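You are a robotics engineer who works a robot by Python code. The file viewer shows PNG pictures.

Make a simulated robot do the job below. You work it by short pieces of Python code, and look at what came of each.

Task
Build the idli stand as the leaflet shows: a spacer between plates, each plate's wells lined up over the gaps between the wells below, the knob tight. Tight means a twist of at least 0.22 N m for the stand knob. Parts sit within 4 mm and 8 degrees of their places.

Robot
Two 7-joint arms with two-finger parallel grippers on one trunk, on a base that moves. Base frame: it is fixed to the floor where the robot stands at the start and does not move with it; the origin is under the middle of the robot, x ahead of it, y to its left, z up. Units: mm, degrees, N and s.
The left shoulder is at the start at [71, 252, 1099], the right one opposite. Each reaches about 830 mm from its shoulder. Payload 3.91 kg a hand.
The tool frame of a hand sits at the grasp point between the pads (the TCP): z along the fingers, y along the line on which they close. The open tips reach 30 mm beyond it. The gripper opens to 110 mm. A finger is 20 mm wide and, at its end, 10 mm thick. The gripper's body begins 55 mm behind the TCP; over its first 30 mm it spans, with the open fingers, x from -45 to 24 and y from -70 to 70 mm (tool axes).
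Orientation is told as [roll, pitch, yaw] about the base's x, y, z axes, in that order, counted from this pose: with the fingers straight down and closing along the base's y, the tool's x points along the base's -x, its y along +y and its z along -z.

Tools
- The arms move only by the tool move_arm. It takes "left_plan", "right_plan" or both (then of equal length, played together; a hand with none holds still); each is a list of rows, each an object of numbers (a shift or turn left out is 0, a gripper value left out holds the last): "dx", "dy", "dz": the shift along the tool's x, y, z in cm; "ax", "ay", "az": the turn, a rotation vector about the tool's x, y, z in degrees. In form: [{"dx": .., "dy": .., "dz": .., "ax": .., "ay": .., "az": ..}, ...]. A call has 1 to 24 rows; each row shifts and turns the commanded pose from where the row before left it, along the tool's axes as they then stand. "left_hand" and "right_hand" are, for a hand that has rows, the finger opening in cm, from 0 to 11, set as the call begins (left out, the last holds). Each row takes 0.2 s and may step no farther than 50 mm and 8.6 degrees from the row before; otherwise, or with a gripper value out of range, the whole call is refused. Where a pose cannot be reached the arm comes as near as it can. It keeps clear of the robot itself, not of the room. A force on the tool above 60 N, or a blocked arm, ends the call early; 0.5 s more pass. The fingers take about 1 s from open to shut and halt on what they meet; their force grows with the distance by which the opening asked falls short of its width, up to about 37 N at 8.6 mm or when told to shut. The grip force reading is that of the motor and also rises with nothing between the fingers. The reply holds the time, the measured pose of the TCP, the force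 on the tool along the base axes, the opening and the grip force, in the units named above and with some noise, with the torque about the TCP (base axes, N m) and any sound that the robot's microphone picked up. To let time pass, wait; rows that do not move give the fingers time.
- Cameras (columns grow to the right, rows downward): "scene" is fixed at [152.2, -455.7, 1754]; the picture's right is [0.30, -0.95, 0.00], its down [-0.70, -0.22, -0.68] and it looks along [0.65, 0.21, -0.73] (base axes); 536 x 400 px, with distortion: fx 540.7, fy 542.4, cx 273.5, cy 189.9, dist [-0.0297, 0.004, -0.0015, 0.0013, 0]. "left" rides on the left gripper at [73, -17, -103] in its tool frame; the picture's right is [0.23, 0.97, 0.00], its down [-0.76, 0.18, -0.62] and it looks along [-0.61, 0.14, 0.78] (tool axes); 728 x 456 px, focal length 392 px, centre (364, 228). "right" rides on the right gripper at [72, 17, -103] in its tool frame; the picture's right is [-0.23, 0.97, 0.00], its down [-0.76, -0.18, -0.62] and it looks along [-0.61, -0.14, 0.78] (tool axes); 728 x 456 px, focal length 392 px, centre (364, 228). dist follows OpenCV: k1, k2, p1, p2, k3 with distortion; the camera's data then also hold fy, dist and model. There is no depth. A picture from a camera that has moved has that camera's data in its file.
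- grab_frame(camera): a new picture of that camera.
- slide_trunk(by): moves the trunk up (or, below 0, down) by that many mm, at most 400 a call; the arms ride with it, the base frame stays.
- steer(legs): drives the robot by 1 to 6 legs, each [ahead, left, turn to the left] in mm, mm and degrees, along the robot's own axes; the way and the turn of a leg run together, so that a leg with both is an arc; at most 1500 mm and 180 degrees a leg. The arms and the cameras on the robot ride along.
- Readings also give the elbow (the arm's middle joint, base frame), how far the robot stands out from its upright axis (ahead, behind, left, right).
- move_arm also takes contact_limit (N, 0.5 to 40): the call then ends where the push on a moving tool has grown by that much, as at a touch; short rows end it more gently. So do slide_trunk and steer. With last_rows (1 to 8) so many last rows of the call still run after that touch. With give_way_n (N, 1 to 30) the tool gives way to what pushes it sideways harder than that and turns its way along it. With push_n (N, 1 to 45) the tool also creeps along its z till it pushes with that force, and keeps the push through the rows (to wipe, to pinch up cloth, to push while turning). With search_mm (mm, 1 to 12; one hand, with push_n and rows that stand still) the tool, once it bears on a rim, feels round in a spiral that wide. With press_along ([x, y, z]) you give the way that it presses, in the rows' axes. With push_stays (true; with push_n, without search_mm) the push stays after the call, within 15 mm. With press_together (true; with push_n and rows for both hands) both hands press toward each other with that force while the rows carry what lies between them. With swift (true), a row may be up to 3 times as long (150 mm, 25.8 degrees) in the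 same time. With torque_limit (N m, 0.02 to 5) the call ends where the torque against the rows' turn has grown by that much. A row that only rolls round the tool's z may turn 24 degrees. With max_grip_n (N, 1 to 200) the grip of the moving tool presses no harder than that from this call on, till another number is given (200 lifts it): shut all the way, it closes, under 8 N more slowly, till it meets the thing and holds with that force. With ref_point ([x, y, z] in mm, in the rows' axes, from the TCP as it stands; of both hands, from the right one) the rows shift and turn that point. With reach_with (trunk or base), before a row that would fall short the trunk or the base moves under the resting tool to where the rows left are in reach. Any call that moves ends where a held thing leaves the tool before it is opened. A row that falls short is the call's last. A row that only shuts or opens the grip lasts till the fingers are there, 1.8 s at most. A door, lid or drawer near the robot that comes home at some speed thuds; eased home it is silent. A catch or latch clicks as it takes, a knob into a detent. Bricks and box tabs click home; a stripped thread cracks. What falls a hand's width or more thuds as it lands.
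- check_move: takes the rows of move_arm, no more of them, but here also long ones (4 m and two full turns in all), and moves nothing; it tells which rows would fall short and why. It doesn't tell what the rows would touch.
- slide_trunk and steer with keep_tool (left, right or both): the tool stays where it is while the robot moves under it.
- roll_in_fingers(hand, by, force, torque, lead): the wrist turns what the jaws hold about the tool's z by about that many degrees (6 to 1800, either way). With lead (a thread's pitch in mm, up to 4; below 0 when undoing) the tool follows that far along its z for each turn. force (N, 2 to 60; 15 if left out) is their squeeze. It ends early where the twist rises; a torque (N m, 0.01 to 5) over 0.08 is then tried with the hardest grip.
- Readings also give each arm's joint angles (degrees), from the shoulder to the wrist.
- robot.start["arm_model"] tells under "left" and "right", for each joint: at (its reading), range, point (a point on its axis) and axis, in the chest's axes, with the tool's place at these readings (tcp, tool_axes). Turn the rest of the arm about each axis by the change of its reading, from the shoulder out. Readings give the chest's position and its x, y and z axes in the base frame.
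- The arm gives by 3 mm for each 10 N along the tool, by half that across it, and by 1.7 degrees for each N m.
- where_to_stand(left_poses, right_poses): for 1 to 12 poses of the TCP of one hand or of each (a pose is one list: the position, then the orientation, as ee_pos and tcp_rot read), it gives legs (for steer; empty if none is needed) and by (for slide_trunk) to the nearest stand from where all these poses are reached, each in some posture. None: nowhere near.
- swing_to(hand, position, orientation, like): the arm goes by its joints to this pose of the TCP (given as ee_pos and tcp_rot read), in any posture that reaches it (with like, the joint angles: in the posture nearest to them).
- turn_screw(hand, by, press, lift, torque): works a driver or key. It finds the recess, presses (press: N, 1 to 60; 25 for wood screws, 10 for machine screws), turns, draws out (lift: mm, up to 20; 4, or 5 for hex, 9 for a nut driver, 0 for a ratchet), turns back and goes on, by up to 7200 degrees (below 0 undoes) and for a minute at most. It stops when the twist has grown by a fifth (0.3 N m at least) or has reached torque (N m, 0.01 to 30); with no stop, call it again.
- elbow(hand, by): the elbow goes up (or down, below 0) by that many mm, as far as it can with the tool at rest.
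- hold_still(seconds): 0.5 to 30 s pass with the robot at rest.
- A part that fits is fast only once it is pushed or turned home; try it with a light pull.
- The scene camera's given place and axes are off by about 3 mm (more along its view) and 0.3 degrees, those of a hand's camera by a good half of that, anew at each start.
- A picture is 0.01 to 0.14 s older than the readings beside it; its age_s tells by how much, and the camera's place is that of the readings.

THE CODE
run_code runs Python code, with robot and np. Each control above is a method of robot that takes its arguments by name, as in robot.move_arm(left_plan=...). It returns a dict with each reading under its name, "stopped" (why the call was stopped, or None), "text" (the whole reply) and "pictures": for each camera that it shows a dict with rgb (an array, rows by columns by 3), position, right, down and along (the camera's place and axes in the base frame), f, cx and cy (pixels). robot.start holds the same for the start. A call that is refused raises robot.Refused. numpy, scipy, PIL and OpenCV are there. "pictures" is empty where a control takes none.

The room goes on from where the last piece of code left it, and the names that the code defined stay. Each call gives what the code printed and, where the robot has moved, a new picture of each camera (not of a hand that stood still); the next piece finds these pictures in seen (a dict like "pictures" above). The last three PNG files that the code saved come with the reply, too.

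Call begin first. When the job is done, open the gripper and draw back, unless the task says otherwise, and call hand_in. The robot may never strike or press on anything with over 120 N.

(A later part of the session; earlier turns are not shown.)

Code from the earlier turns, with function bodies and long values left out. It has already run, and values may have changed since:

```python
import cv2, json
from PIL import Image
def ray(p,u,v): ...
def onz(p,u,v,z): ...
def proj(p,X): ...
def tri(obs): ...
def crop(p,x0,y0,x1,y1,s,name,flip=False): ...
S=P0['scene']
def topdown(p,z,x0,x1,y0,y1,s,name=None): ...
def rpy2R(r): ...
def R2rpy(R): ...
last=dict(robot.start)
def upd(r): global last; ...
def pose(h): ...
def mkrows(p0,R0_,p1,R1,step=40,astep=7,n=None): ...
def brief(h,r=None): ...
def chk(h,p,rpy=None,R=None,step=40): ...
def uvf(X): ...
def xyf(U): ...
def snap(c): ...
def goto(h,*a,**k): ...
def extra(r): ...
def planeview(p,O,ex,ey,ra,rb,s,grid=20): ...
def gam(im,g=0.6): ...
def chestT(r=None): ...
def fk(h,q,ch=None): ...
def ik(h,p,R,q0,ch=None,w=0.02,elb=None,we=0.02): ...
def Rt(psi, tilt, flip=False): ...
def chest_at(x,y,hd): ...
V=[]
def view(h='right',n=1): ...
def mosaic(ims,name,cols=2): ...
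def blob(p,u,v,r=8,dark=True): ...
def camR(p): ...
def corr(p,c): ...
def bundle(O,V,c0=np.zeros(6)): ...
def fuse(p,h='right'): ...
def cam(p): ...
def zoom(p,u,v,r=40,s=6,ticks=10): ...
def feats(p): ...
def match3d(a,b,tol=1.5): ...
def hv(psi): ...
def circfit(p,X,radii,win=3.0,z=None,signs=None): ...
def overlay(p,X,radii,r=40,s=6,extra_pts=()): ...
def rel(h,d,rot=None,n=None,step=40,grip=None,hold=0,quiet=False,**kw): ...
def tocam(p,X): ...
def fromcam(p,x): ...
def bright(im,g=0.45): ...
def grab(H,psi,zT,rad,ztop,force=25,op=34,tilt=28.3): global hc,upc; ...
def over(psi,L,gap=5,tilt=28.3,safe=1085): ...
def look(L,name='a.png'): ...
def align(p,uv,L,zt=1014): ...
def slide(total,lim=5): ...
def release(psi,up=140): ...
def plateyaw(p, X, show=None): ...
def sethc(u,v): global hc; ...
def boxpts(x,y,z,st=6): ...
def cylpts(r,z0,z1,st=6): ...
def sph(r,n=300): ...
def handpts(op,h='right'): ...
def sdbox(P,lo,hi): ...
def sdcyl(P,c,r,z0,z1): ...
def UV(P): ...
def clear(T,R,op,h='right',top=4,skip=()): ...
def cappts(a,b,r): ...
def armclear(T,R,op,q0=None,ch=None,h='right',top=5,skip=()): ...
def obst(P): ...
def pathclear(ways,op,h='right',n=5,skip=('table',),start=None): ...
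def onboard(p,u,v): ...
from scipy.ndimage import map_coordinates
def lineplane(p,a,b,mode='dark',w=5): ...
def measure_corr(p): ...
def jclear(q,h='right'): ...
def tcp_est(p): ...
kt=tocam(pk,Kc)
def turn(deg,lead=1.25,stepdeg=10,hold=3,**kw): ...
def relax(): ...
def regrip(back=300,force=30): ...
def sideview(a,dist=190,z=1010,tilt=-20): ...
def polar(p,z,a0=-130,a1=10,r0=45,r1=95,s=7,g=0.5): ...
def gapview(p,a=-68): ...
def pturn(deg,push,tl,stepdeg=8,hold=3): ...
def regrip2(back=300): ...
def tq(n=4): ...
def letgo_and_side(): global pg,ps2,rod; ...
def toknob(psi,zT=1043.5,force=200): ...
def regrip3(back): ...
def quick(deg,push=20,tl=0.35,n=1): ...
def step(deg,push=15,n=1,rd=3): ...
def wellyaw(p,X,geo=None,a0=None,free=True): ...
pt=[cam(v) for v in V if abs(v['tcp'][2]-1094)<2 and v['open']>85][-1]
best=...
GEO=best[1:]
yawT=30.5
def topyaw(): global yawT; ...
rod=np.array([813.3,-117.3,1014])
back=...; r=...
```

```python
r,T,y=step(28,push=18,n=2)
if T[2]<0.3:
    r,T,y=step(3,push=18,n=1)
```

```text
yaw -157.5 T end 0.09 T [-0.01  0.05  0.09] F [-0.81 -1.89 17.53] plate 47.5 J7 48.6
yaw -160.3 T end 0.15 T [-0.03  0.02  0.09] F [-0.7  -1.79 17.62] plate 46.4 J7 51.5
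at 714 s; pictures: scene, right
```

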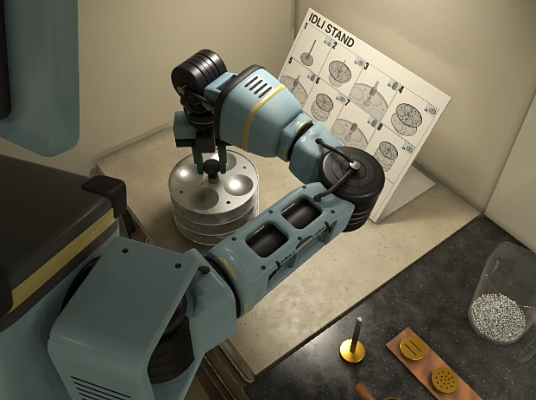

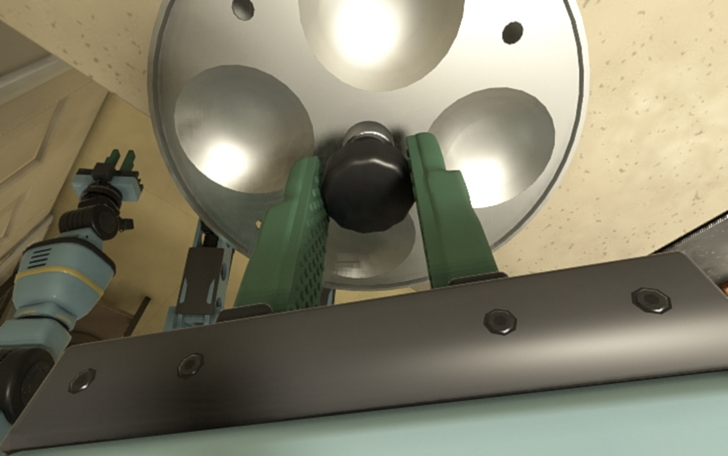

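```python
r,T,y=step(5,push=18,n=1)
if T[2]<0.3:
    r,T,y=step(5,push=18,n=1)
```

```text
yaw -164.5 T end 0.48 T [-0.1   0.    0.47] F [ 1.46 -1.38 17.06] plate 46.3 J7 55.6
at 717 s; pictures: scene, right
```

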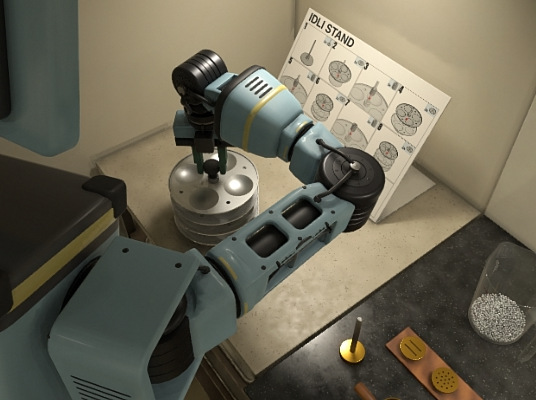

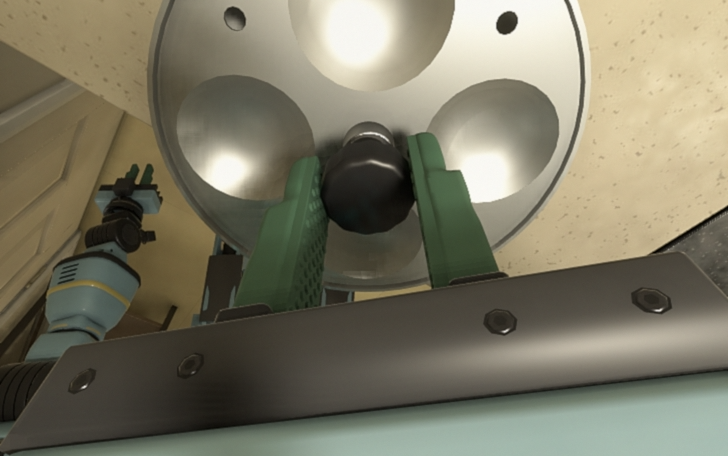

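```python
pheld=V[-1]
rel('right',[0,0,0],grip=50,hold=4);pfree=view()
mosaic([gam(zoom(pheld,367,190,60,6)),gam(zoom(pfree,367,195,60,6))],'c.png')
letgo_and_side()
print(wellyaw(cam(V[-3]),np.array([*rod[:2],987.2])))
```

```text
right t 718.3 pos [814.8, -114.9, 1040.3] rot [0.4, 0.3, -164.4] F [-0.4, 0.3, -0.2] T [0.02, 0.02, 0.01] open 49.9 g 0.1 
    J [105.9, 33.8, -78.3, 105.6, -91.6, 100.0, 55.7] elb [688.8, -390.8, 1177.4] stop None
vents 3 centre [ 813.72 -117.91] yaw -43.78 res 0.3
ik err 0 [(33.8, 'fing', 'stack'), (52.4, 'fore', 'plunger'), (62.6, 'cam', 'leaf'), (62.7, 'fing', 'rod')] [ 89.  48. -68.  68. -47.  94.  88.]
(array([ 813.48, -117.69,   46.2 ]), np.float64(0.47694131731987))
at 729 s; pictures: scene, right, c.png, a.png, b.png
```

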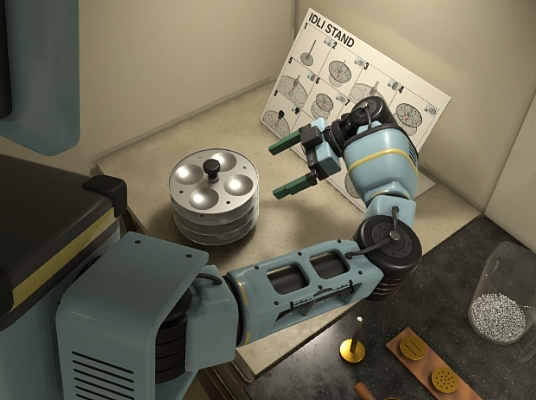

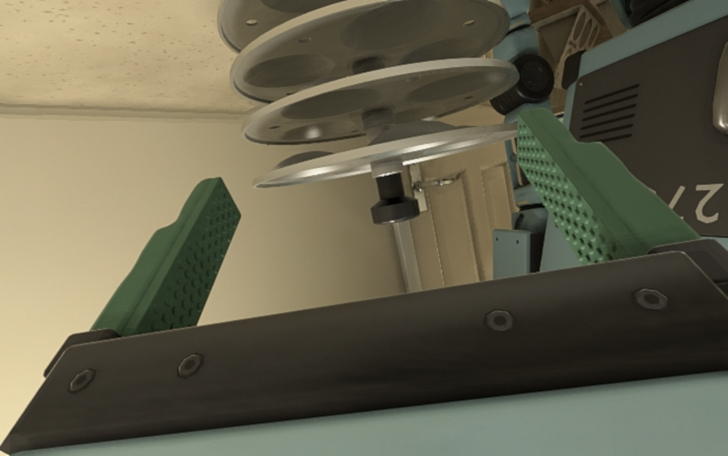

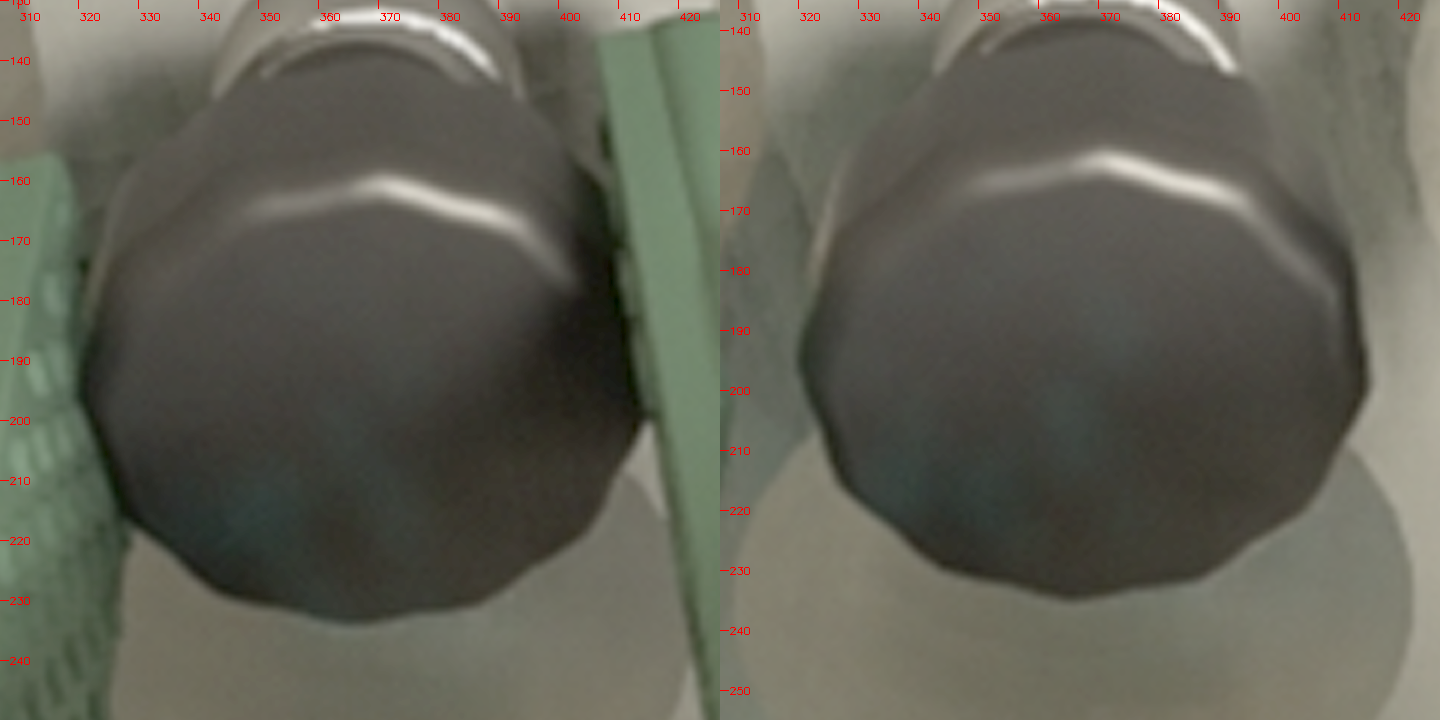

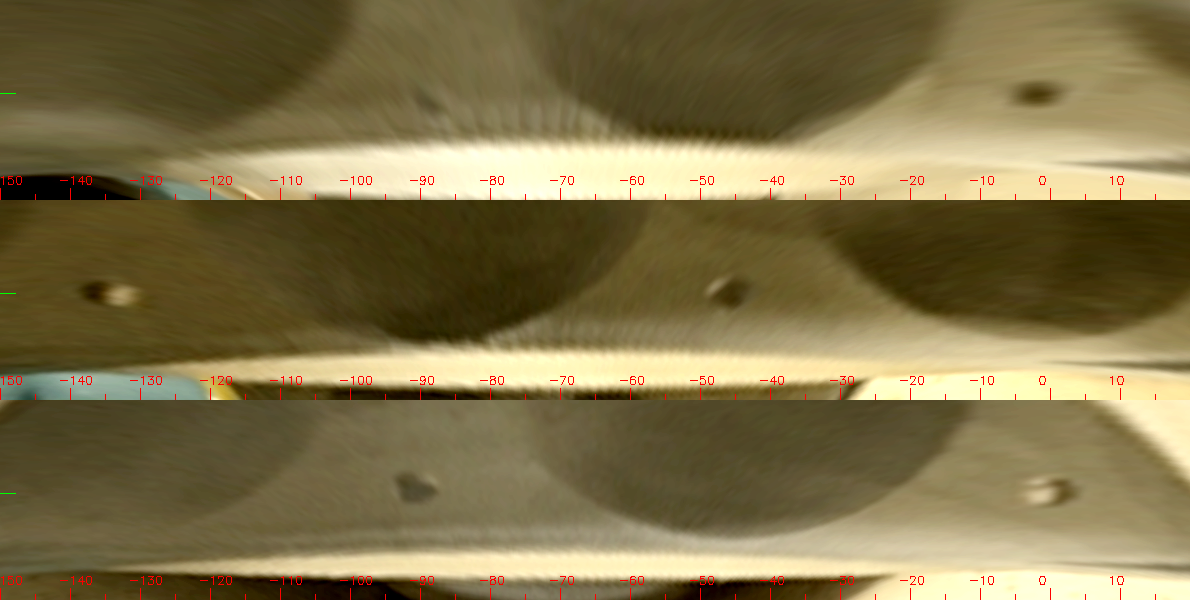

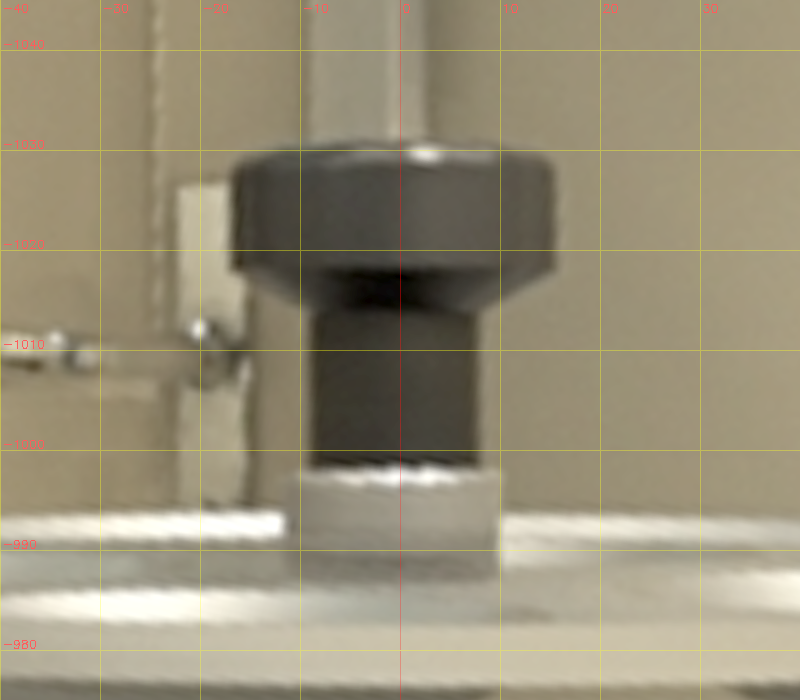

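```python
yawT=46.2
toknob(15.5,zT=1041)
r=upd(robot.move_arm(right_plan=[dict(dx=0.0)]*8,push_n=15));extra(r)
print(tq(3));p0=view()
for i in range(5):
    r,T,y=step(-0.6,push=15,rd=4)
    if T[2]<-0.2: break
mosaic([gam(zoom(p0,367,190,60,6)),gam(zoom(V[-1],367,190,60,6))],'c.png')
```

```text
ik err 0 [(34.3, 'fing', 'stack'), (44.3, 'fing', 'rod'), (68.9, 'fore', 'plunger')] [112.  34. -78. 104. -85. 102.  71.]
knob [ 813.32 -116.91 1027.  ] tcp [ 815.36 -118.97 1042.37] px [[358.6  194.31]]
knob [ 812.42 -116.41 1027.  ] tcp [ 812.16 -116.14 1042.52] px [[364.89 188.71]]
right t 739.8 pos [813.0, -116.6, 1042.7] rot [0.4, -0.1, -164.7] F [-0.5, 0.1, 0.4] T [0.01, -0.01, -0.01] open 31.7 g 36.8 
    J [108.3, 34.2, -80.8, 105.8, -89.6, 98.5, 56.2] elb [684.4, -394.3, 1187.3] stop None
relaxed [-0.22 -0.19 -0.06]
(array([-0.02,  0.03, -0.01]), array([-0.86, -2.24, 14.42]))
yaw -164.3 T end -0.05 T [-0.03  0.07 -0.04] F [-0.95 -1.8  16.05] plate 46.6 J7 55.8
yaw -163.6 T end -0.09 T [-0.01 -0.02 -0.03] F [-1.23 -1.49 15.83] plate 47.1 J7 55.1
yaw -163.2 T end -0.05 T [-0.   -0.01 -0.04] F [-1.12 -1.23 14.  ] plate 47.4 J7 54.6
yaw -162.6 T end -0.05 T [-0.   -0.02 -0.04] F [-1.02 -1.58 13.91] plate 47.9 J7 54.0
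yaw -161.8 T end -0.07 T [-0.03  0.   -0.02] F [-1.05 -1.6  16.06] plate 48.6 J7 53.3
at 761 s; pictures: scene, right, c.png
```

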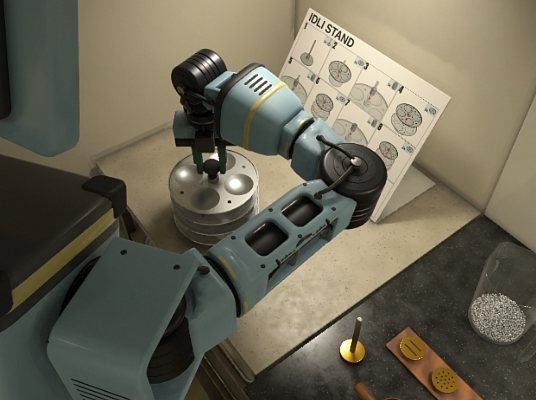

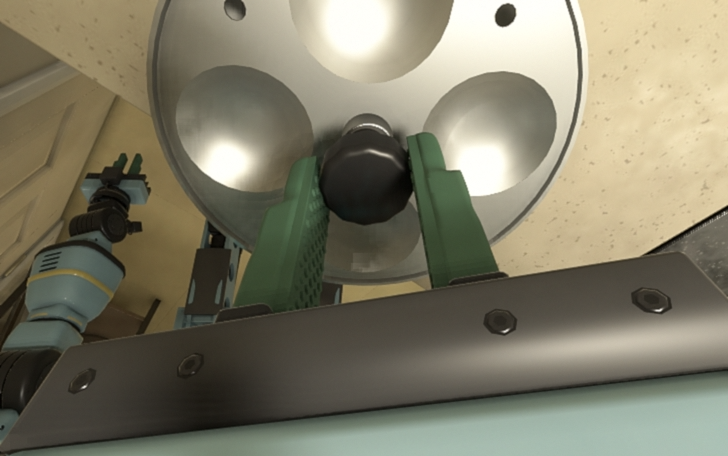

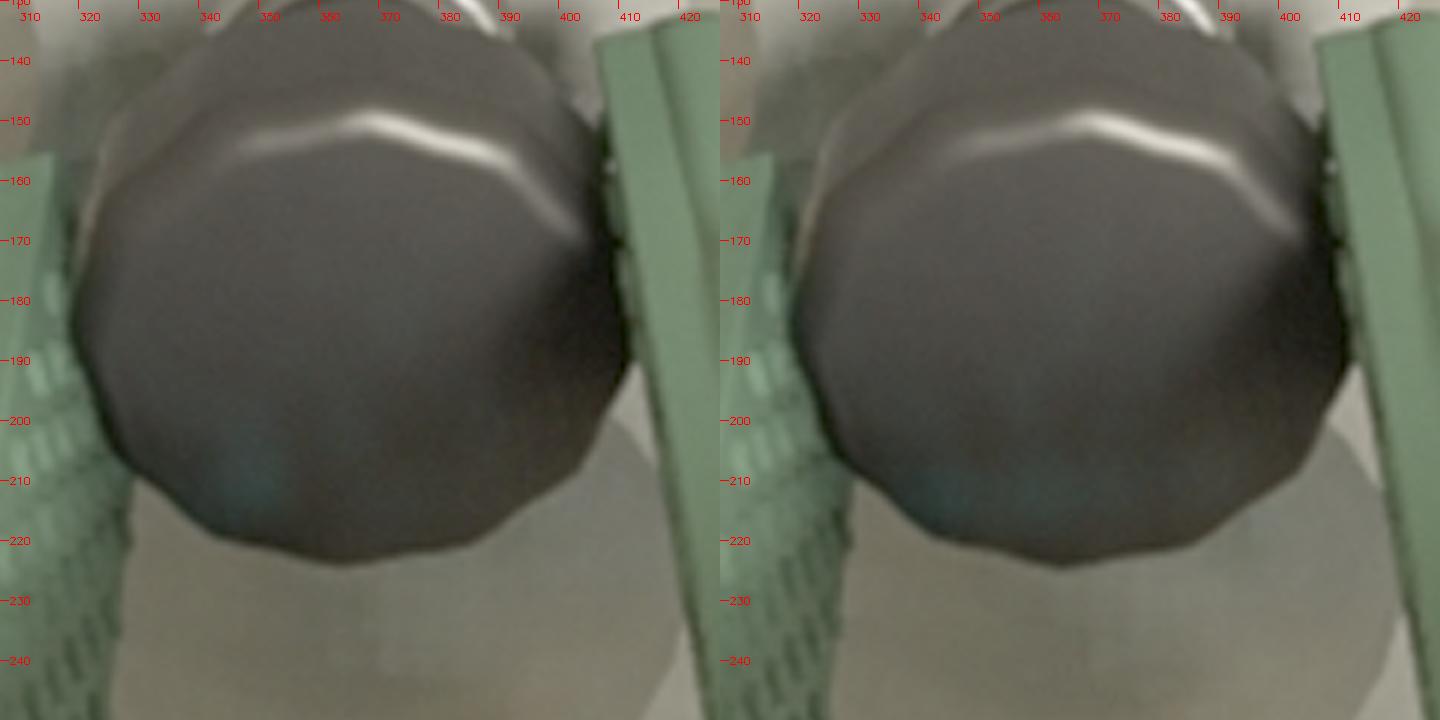

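```python
def knobang(v,z=1027.5):
    p=cam(v);Kc=circfit(p,[*fromcam(p,kt)[:2],z],[16.1],win=3)
    g=cv2.GaussianBlur(np.log(p['rgb'].astype(np.float32).mean(2)+15),(0,0),0.6)
    psi=R2rpy(p['R'])[2]+180
    th=np.arange(125,236,1.0)+psi;rr=np.arange(14,18.5,0.05);rad=[]
    for t in th:
        uv=proj(p,Kc+rr[:,None]*hv(t));pr=map_coordinates(g,[uv[:,1],uv[:,0]],order=3);gr=np.gradient(pr);rad.append(rr[np.argmax(gr)])
    rad=np.array(rad);t=np.radians(th)
    A=np.stack([np.cos(12*t),np.sin(12*t),np.ones_like(t),np.cos(t),np.sin(t)],1);c=np.linalg.lstsq(A,rad,rcond=None)[0]
    a=np.degrees(np.arctan2(c[1],c[0]))/12
    return a%30,(a-psi)%30,np.hypot(c[0],c[1])
for i in range(len(V)-27,len(V)):
    v=V[i]
    if np.hypot(*(v['tcp']-rod)[:2])<8 and v['tcp'][2]<1050: print(i,round(R2rpy(v['R'])[2],1),v['open'],np.round(knobang(v),2))
```

```text
169 -109.6 31.8 [17.03  6.63  0.26]
170 -107.3 31.8 [19.27  6.57  0.25]
171 -131.9 31.8 [24.9   6.8   0.26]
172 -137.4 31.8 [19.57  6.97  0.27]
173 -143.4 31.8 [13.6   7.    0.26]
174 -149.4 31.8 [7.69 7.09 0.26]
175 -155.4 31.8 [2.27 7.67 0.25]
176 -160.8 31.7 [29.29 10.09  0.24]
177 -153.5 31.7 [ 6.57 10.07  0.24]
178 -145.9 31.7 [13.99  9.89  0.25]
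179 -137.7 31.7 [22.25  9.95  0.25]
180 -129.7 31.7 [0.25 9.95 0.26]
181 -157.5 31.7 [ 3.05 10.55  0.26]
182 -160.3 31.8 [29.97 10.27  0.25]
183 -164.5 32.0 [28.86 13.36  0.24]
184 -164.4 49.9 [ 0.01 14.41  0.26]
188 -164.6 46.4 [ 0.29 14.89  0.27]
189 -164.8 46.4 [ 1.03 15.83  0.27]
190 -164.8 31.7 [29.89 14.69  0.26]
191 -164.3 31.7 [ 0.43 14.73  0.26]
192 -163.6 31.7 [ 1.02 14.62  0.27]
193 -163.2 31.7 [ 1.47 14.67  0.28]
194 -162.6 31.7 [ 1.71 14.31  0.26]
195 -161.8 31.7 [ 2.78 14.58  0.26]
at 761 s; pictures: none, as the robot has not moved
```

```python
for i in range(10):
    r,T,y=step(1.0,push=15,rd=3);print('    knob',np.round(knobang(V[-1]),2))
    if T[2]>0.4: break
```

```text
yaw -162.5 T end 0.21 T [-0.03 -0.04  0.09] F [-1.37 -1.46 15.91] plate 48.0 J7 53.8
    knob [ 2.22 14.72  0.26]
yaw -163.4 T end 0.13 T [-0.   -0.05  0.09] F [-1.08 -1.46 13.54] plate 47.4 J7 54.9
    knob [ 1.   14.4   0.26]
yaw -164.3 T end 0.1 T [-0.2 -0.1  0.1] F [-1.11 -1.02 13.75] plate 46.7 J7 55.7
    knob [ 0.07 14.37  0.25]
yaw -165.0 T end 0.42 T [-0.02 -0.01  0.37] F [-0.47 -2.11 16.19] plate 46.2 J7 56.5
    knob [29.82 14.82  0.26]
yaw -165.5 T end 0.52 T [-0.12 -0.03  0.5 ] F [-0.41 -1.77 16.2 ] plate 46.0 J7 56.8
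    knob [29.45 14.95  0.25]
at 775 s; pictures: scene, right
```

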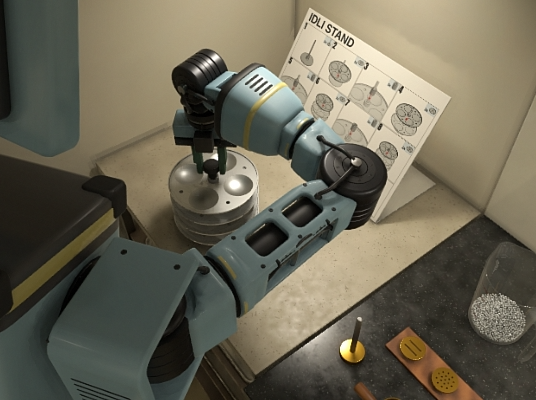

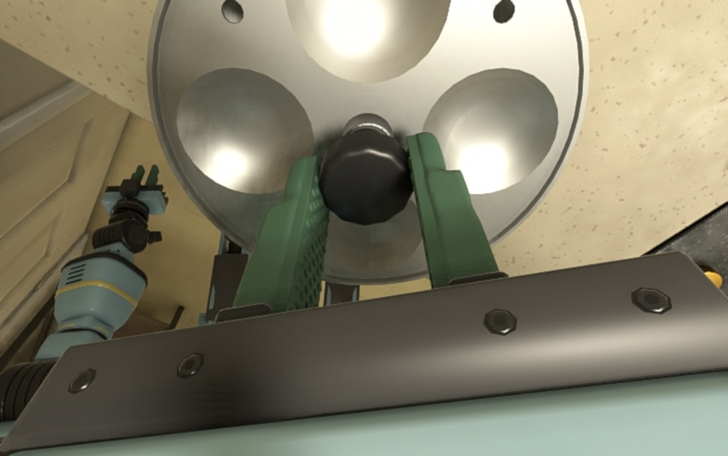

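```python
print(tq(4))
rel('right',[0,0,0],grip=50,hold=4);pf=view();print('knob',np.round(knobang(pf),2))
letgo_and_side()
print(wellyaw(cam(V[-3]),np.array([*rod[:2],987.2])))
Image.fromarray(np.vstack([V[-3]['rgb'][:330],V[-2]['rgb'][:330][::-1,::-1]])).save('c.png')
```

```text
(array([-0.13, -0.03,  0.44]), array([-0.71, -1.49, 15.93]))
right t 779.2 pos [814.4, -116.6, 1042.1] rot [0.1, 0.2, -165.5] F [-0.5, -0.1, 0.3] T [-0.02, 0.01, 0.03] open 50.1 g 0.1 
    J [107.9, 34.3, -80.4, 105.9, -90.0, 98.4, 56.9] elb [688.1, -394.8, 1183.7] stop None
knob [ 0.15 15.65  0.26]
vents 3 centre [ 813.73 -117.28] yaw -43.86 res 0.14
ik err 0 [(33.8, 'fing', 'stack'), (61.6, 'fore', 'plunger'), (61.8, 'fing', 'rod'), (62.9, 'cam', 'leaf')] [ 92.  49. -73.  69. -44.  93.  87.]
(array([ 813.58, -117.18,   46.17]), np.float64(0.4858146905899048))
at 790 s; pictures: scene, right, a.png, b.png, c.png
```

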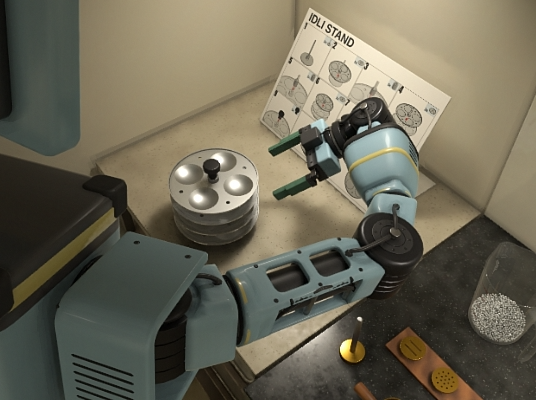

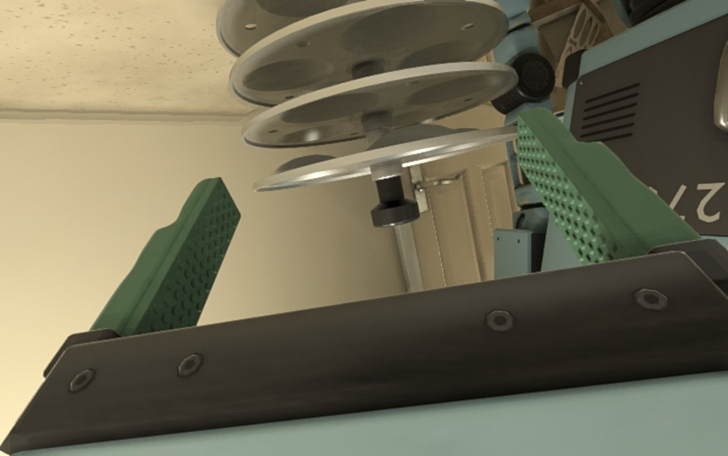

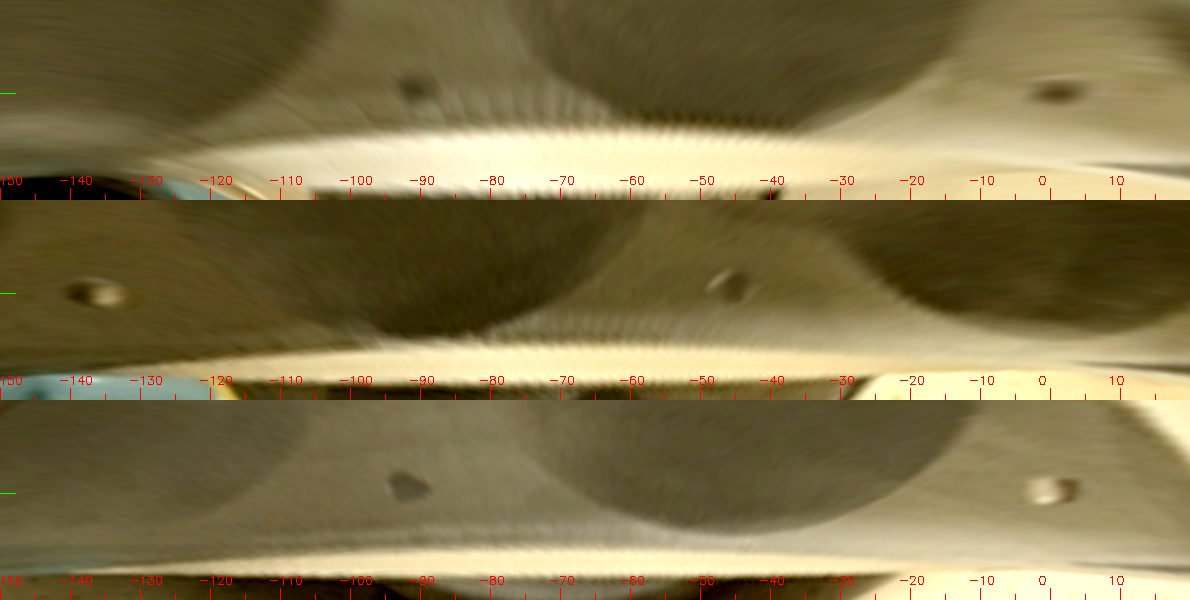

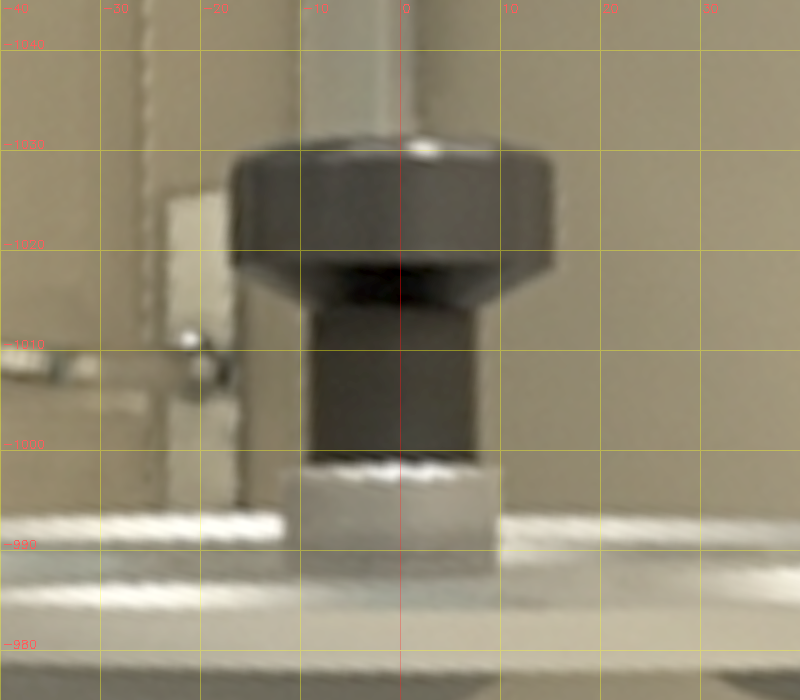

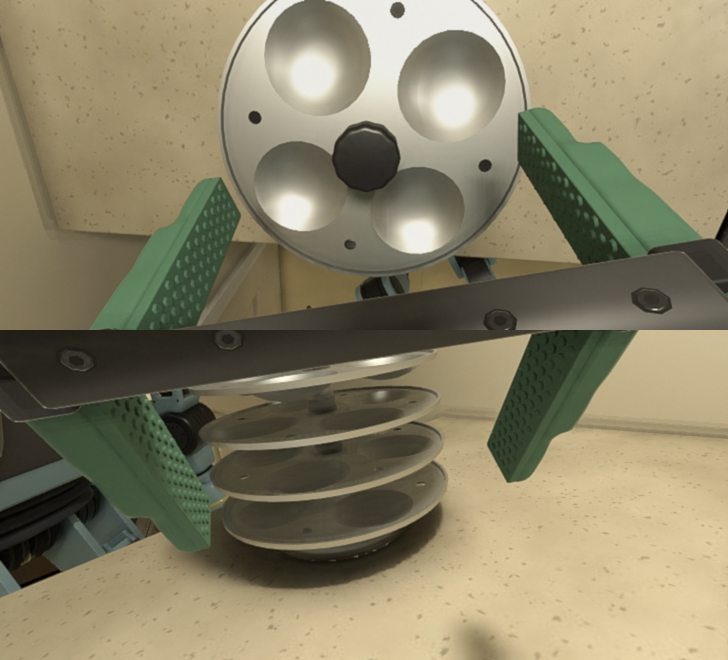

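```python
ways=[([870,-310,1090],Rt(-55,-25)),([780,-340,1150],Rt(-30,5))]
assert pathclear(ways,110)>15
for T,R in ways: goto('right',T,R=R,step=25,astep=6,quiet=True)
r=upd(robot.steer(legs=[[-280,0,0]]));extra(r);print(r['robot x, y, heading']);brief('right')
robot.hold_still(seconds=3)
sf=snap('scene')
mosaic([cv2.resize(S['rgb'],None,fx=1.5,fy=1.5,interpolation=cv2.INTER_CUBIC),cv2.resize(sf['rgb'],None,fx=1.5,fy=1.5,interpolation=cv2.INTER_CUBIC)],'a.png')
```

```text
ik err 0 [(46.4, 'fing', 'stack'), (76.7, 'fore', 'plunger'), (87.4, 'cam', 'leaf'), (148.3, 'upper', 'plunger')] [119.  66. -75. 112. -82. 109.  77.]
[66.6, 22.4, -0.0]
right t 796.1 pos [496.1, -340.1, 1147.4] rot [-0.4, 5.2, 149.8] F [0.4, -0.3, 0.4] T [-0.01, 0.03, 0.04] open 110.1 g 0.0 
    J [117.5, 66.7, -72.7, 112.1, -83.1, 109.3, 76.3] elb [269.1, -524.3, 1221.3] stop None
at 799 s; pictures: scene, right, left, a.png
```

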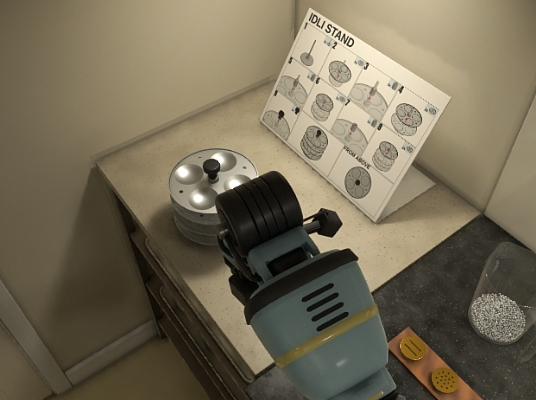

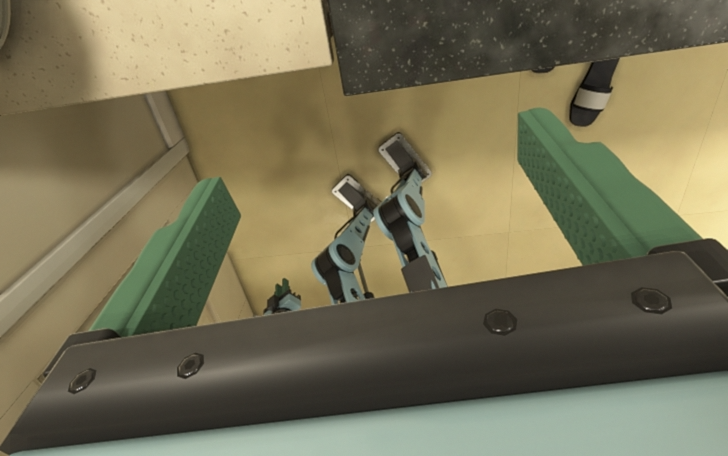

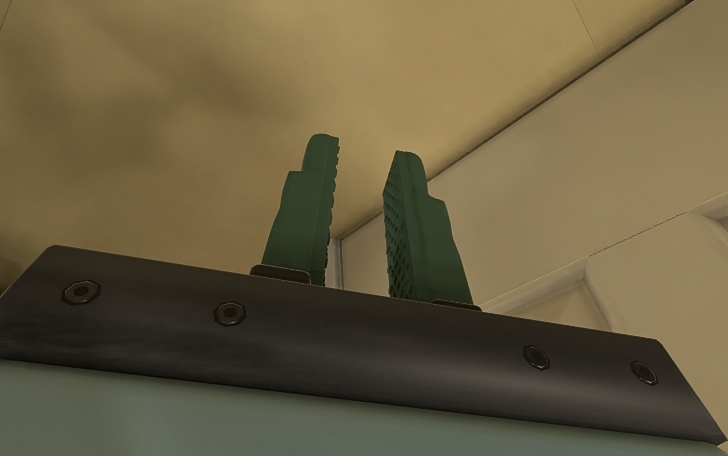

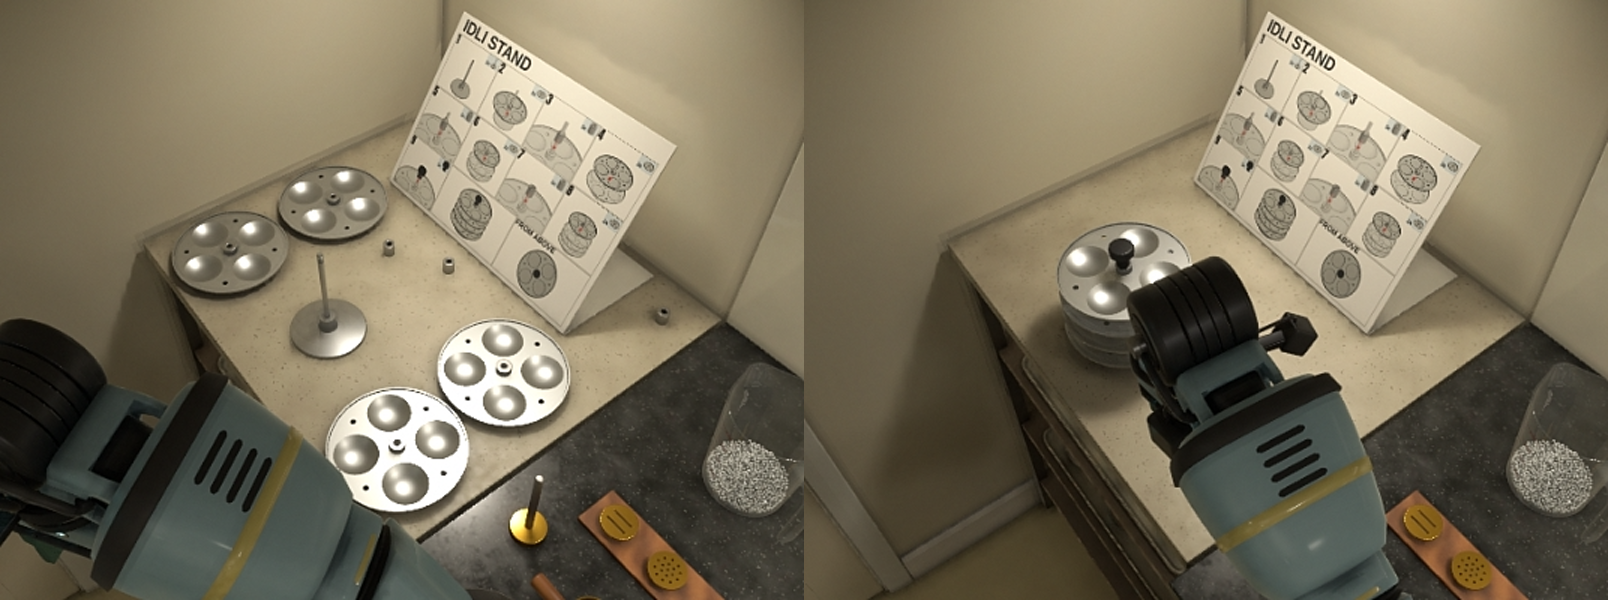

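```python
r=upd(robot.move_arm(left_plan=[dict(dx=0.0)]*3,left_hand=8));extra(r);brief('left')
goto('right',[400,-260,1180],R=Rt(-30,20))
```

```text
left t 800.2 pos [137.1, 372.3, 371.7] rot [7.1, -9.4, -2.5] F [-0.3, 0.0, 0.5] T [0.0, 0.02, -0.02] open 80.0 g 0.1 
    J [9.4, 6.7, 1.9, 21.1, 17.4, -0.7, -19.2] elb [79.3, 315.9, 865.2] stop None
right t 801.6 pos [401.1, -259.6, 1180.2] rot [0.0, 19.9, 149.8] F [-0.1, -0.1, -0.1] T [0.04, 0.0, 0.01] open 110.1 g 0.0 
    J [134.5, 62.8, -77.6, 138.2, -76.4, 109.4, 105.0] elb [271.1, -514.8, 1274.1] stop None
at 802 s; pictures: scene, right, left
```

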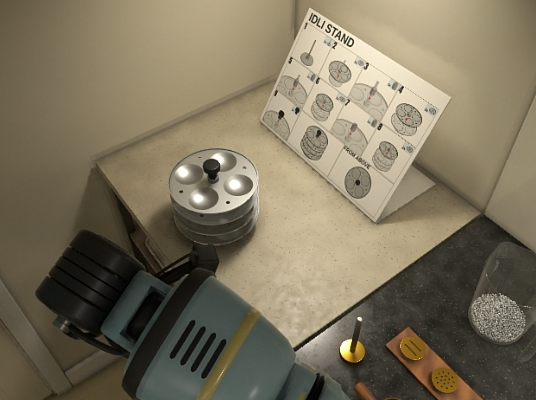

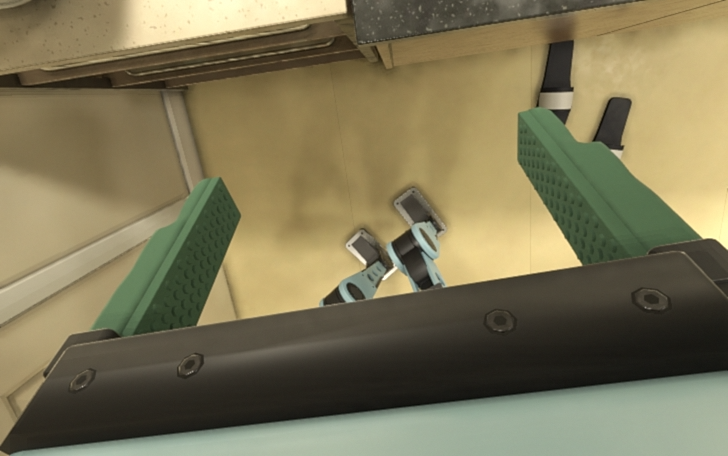

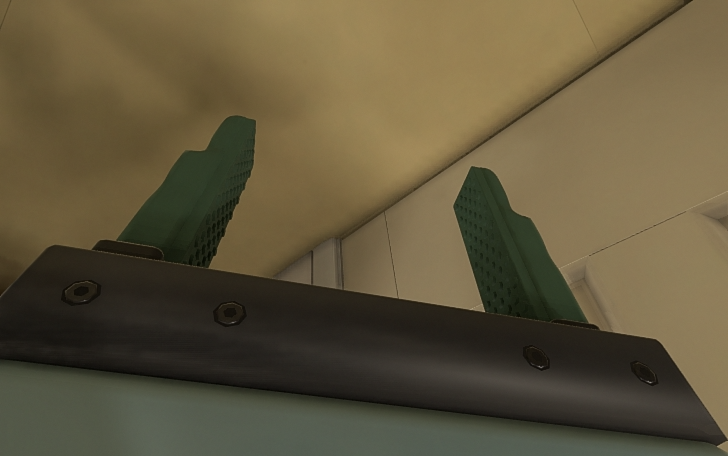

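Request:
hand_in()

```text
Handed in.
```

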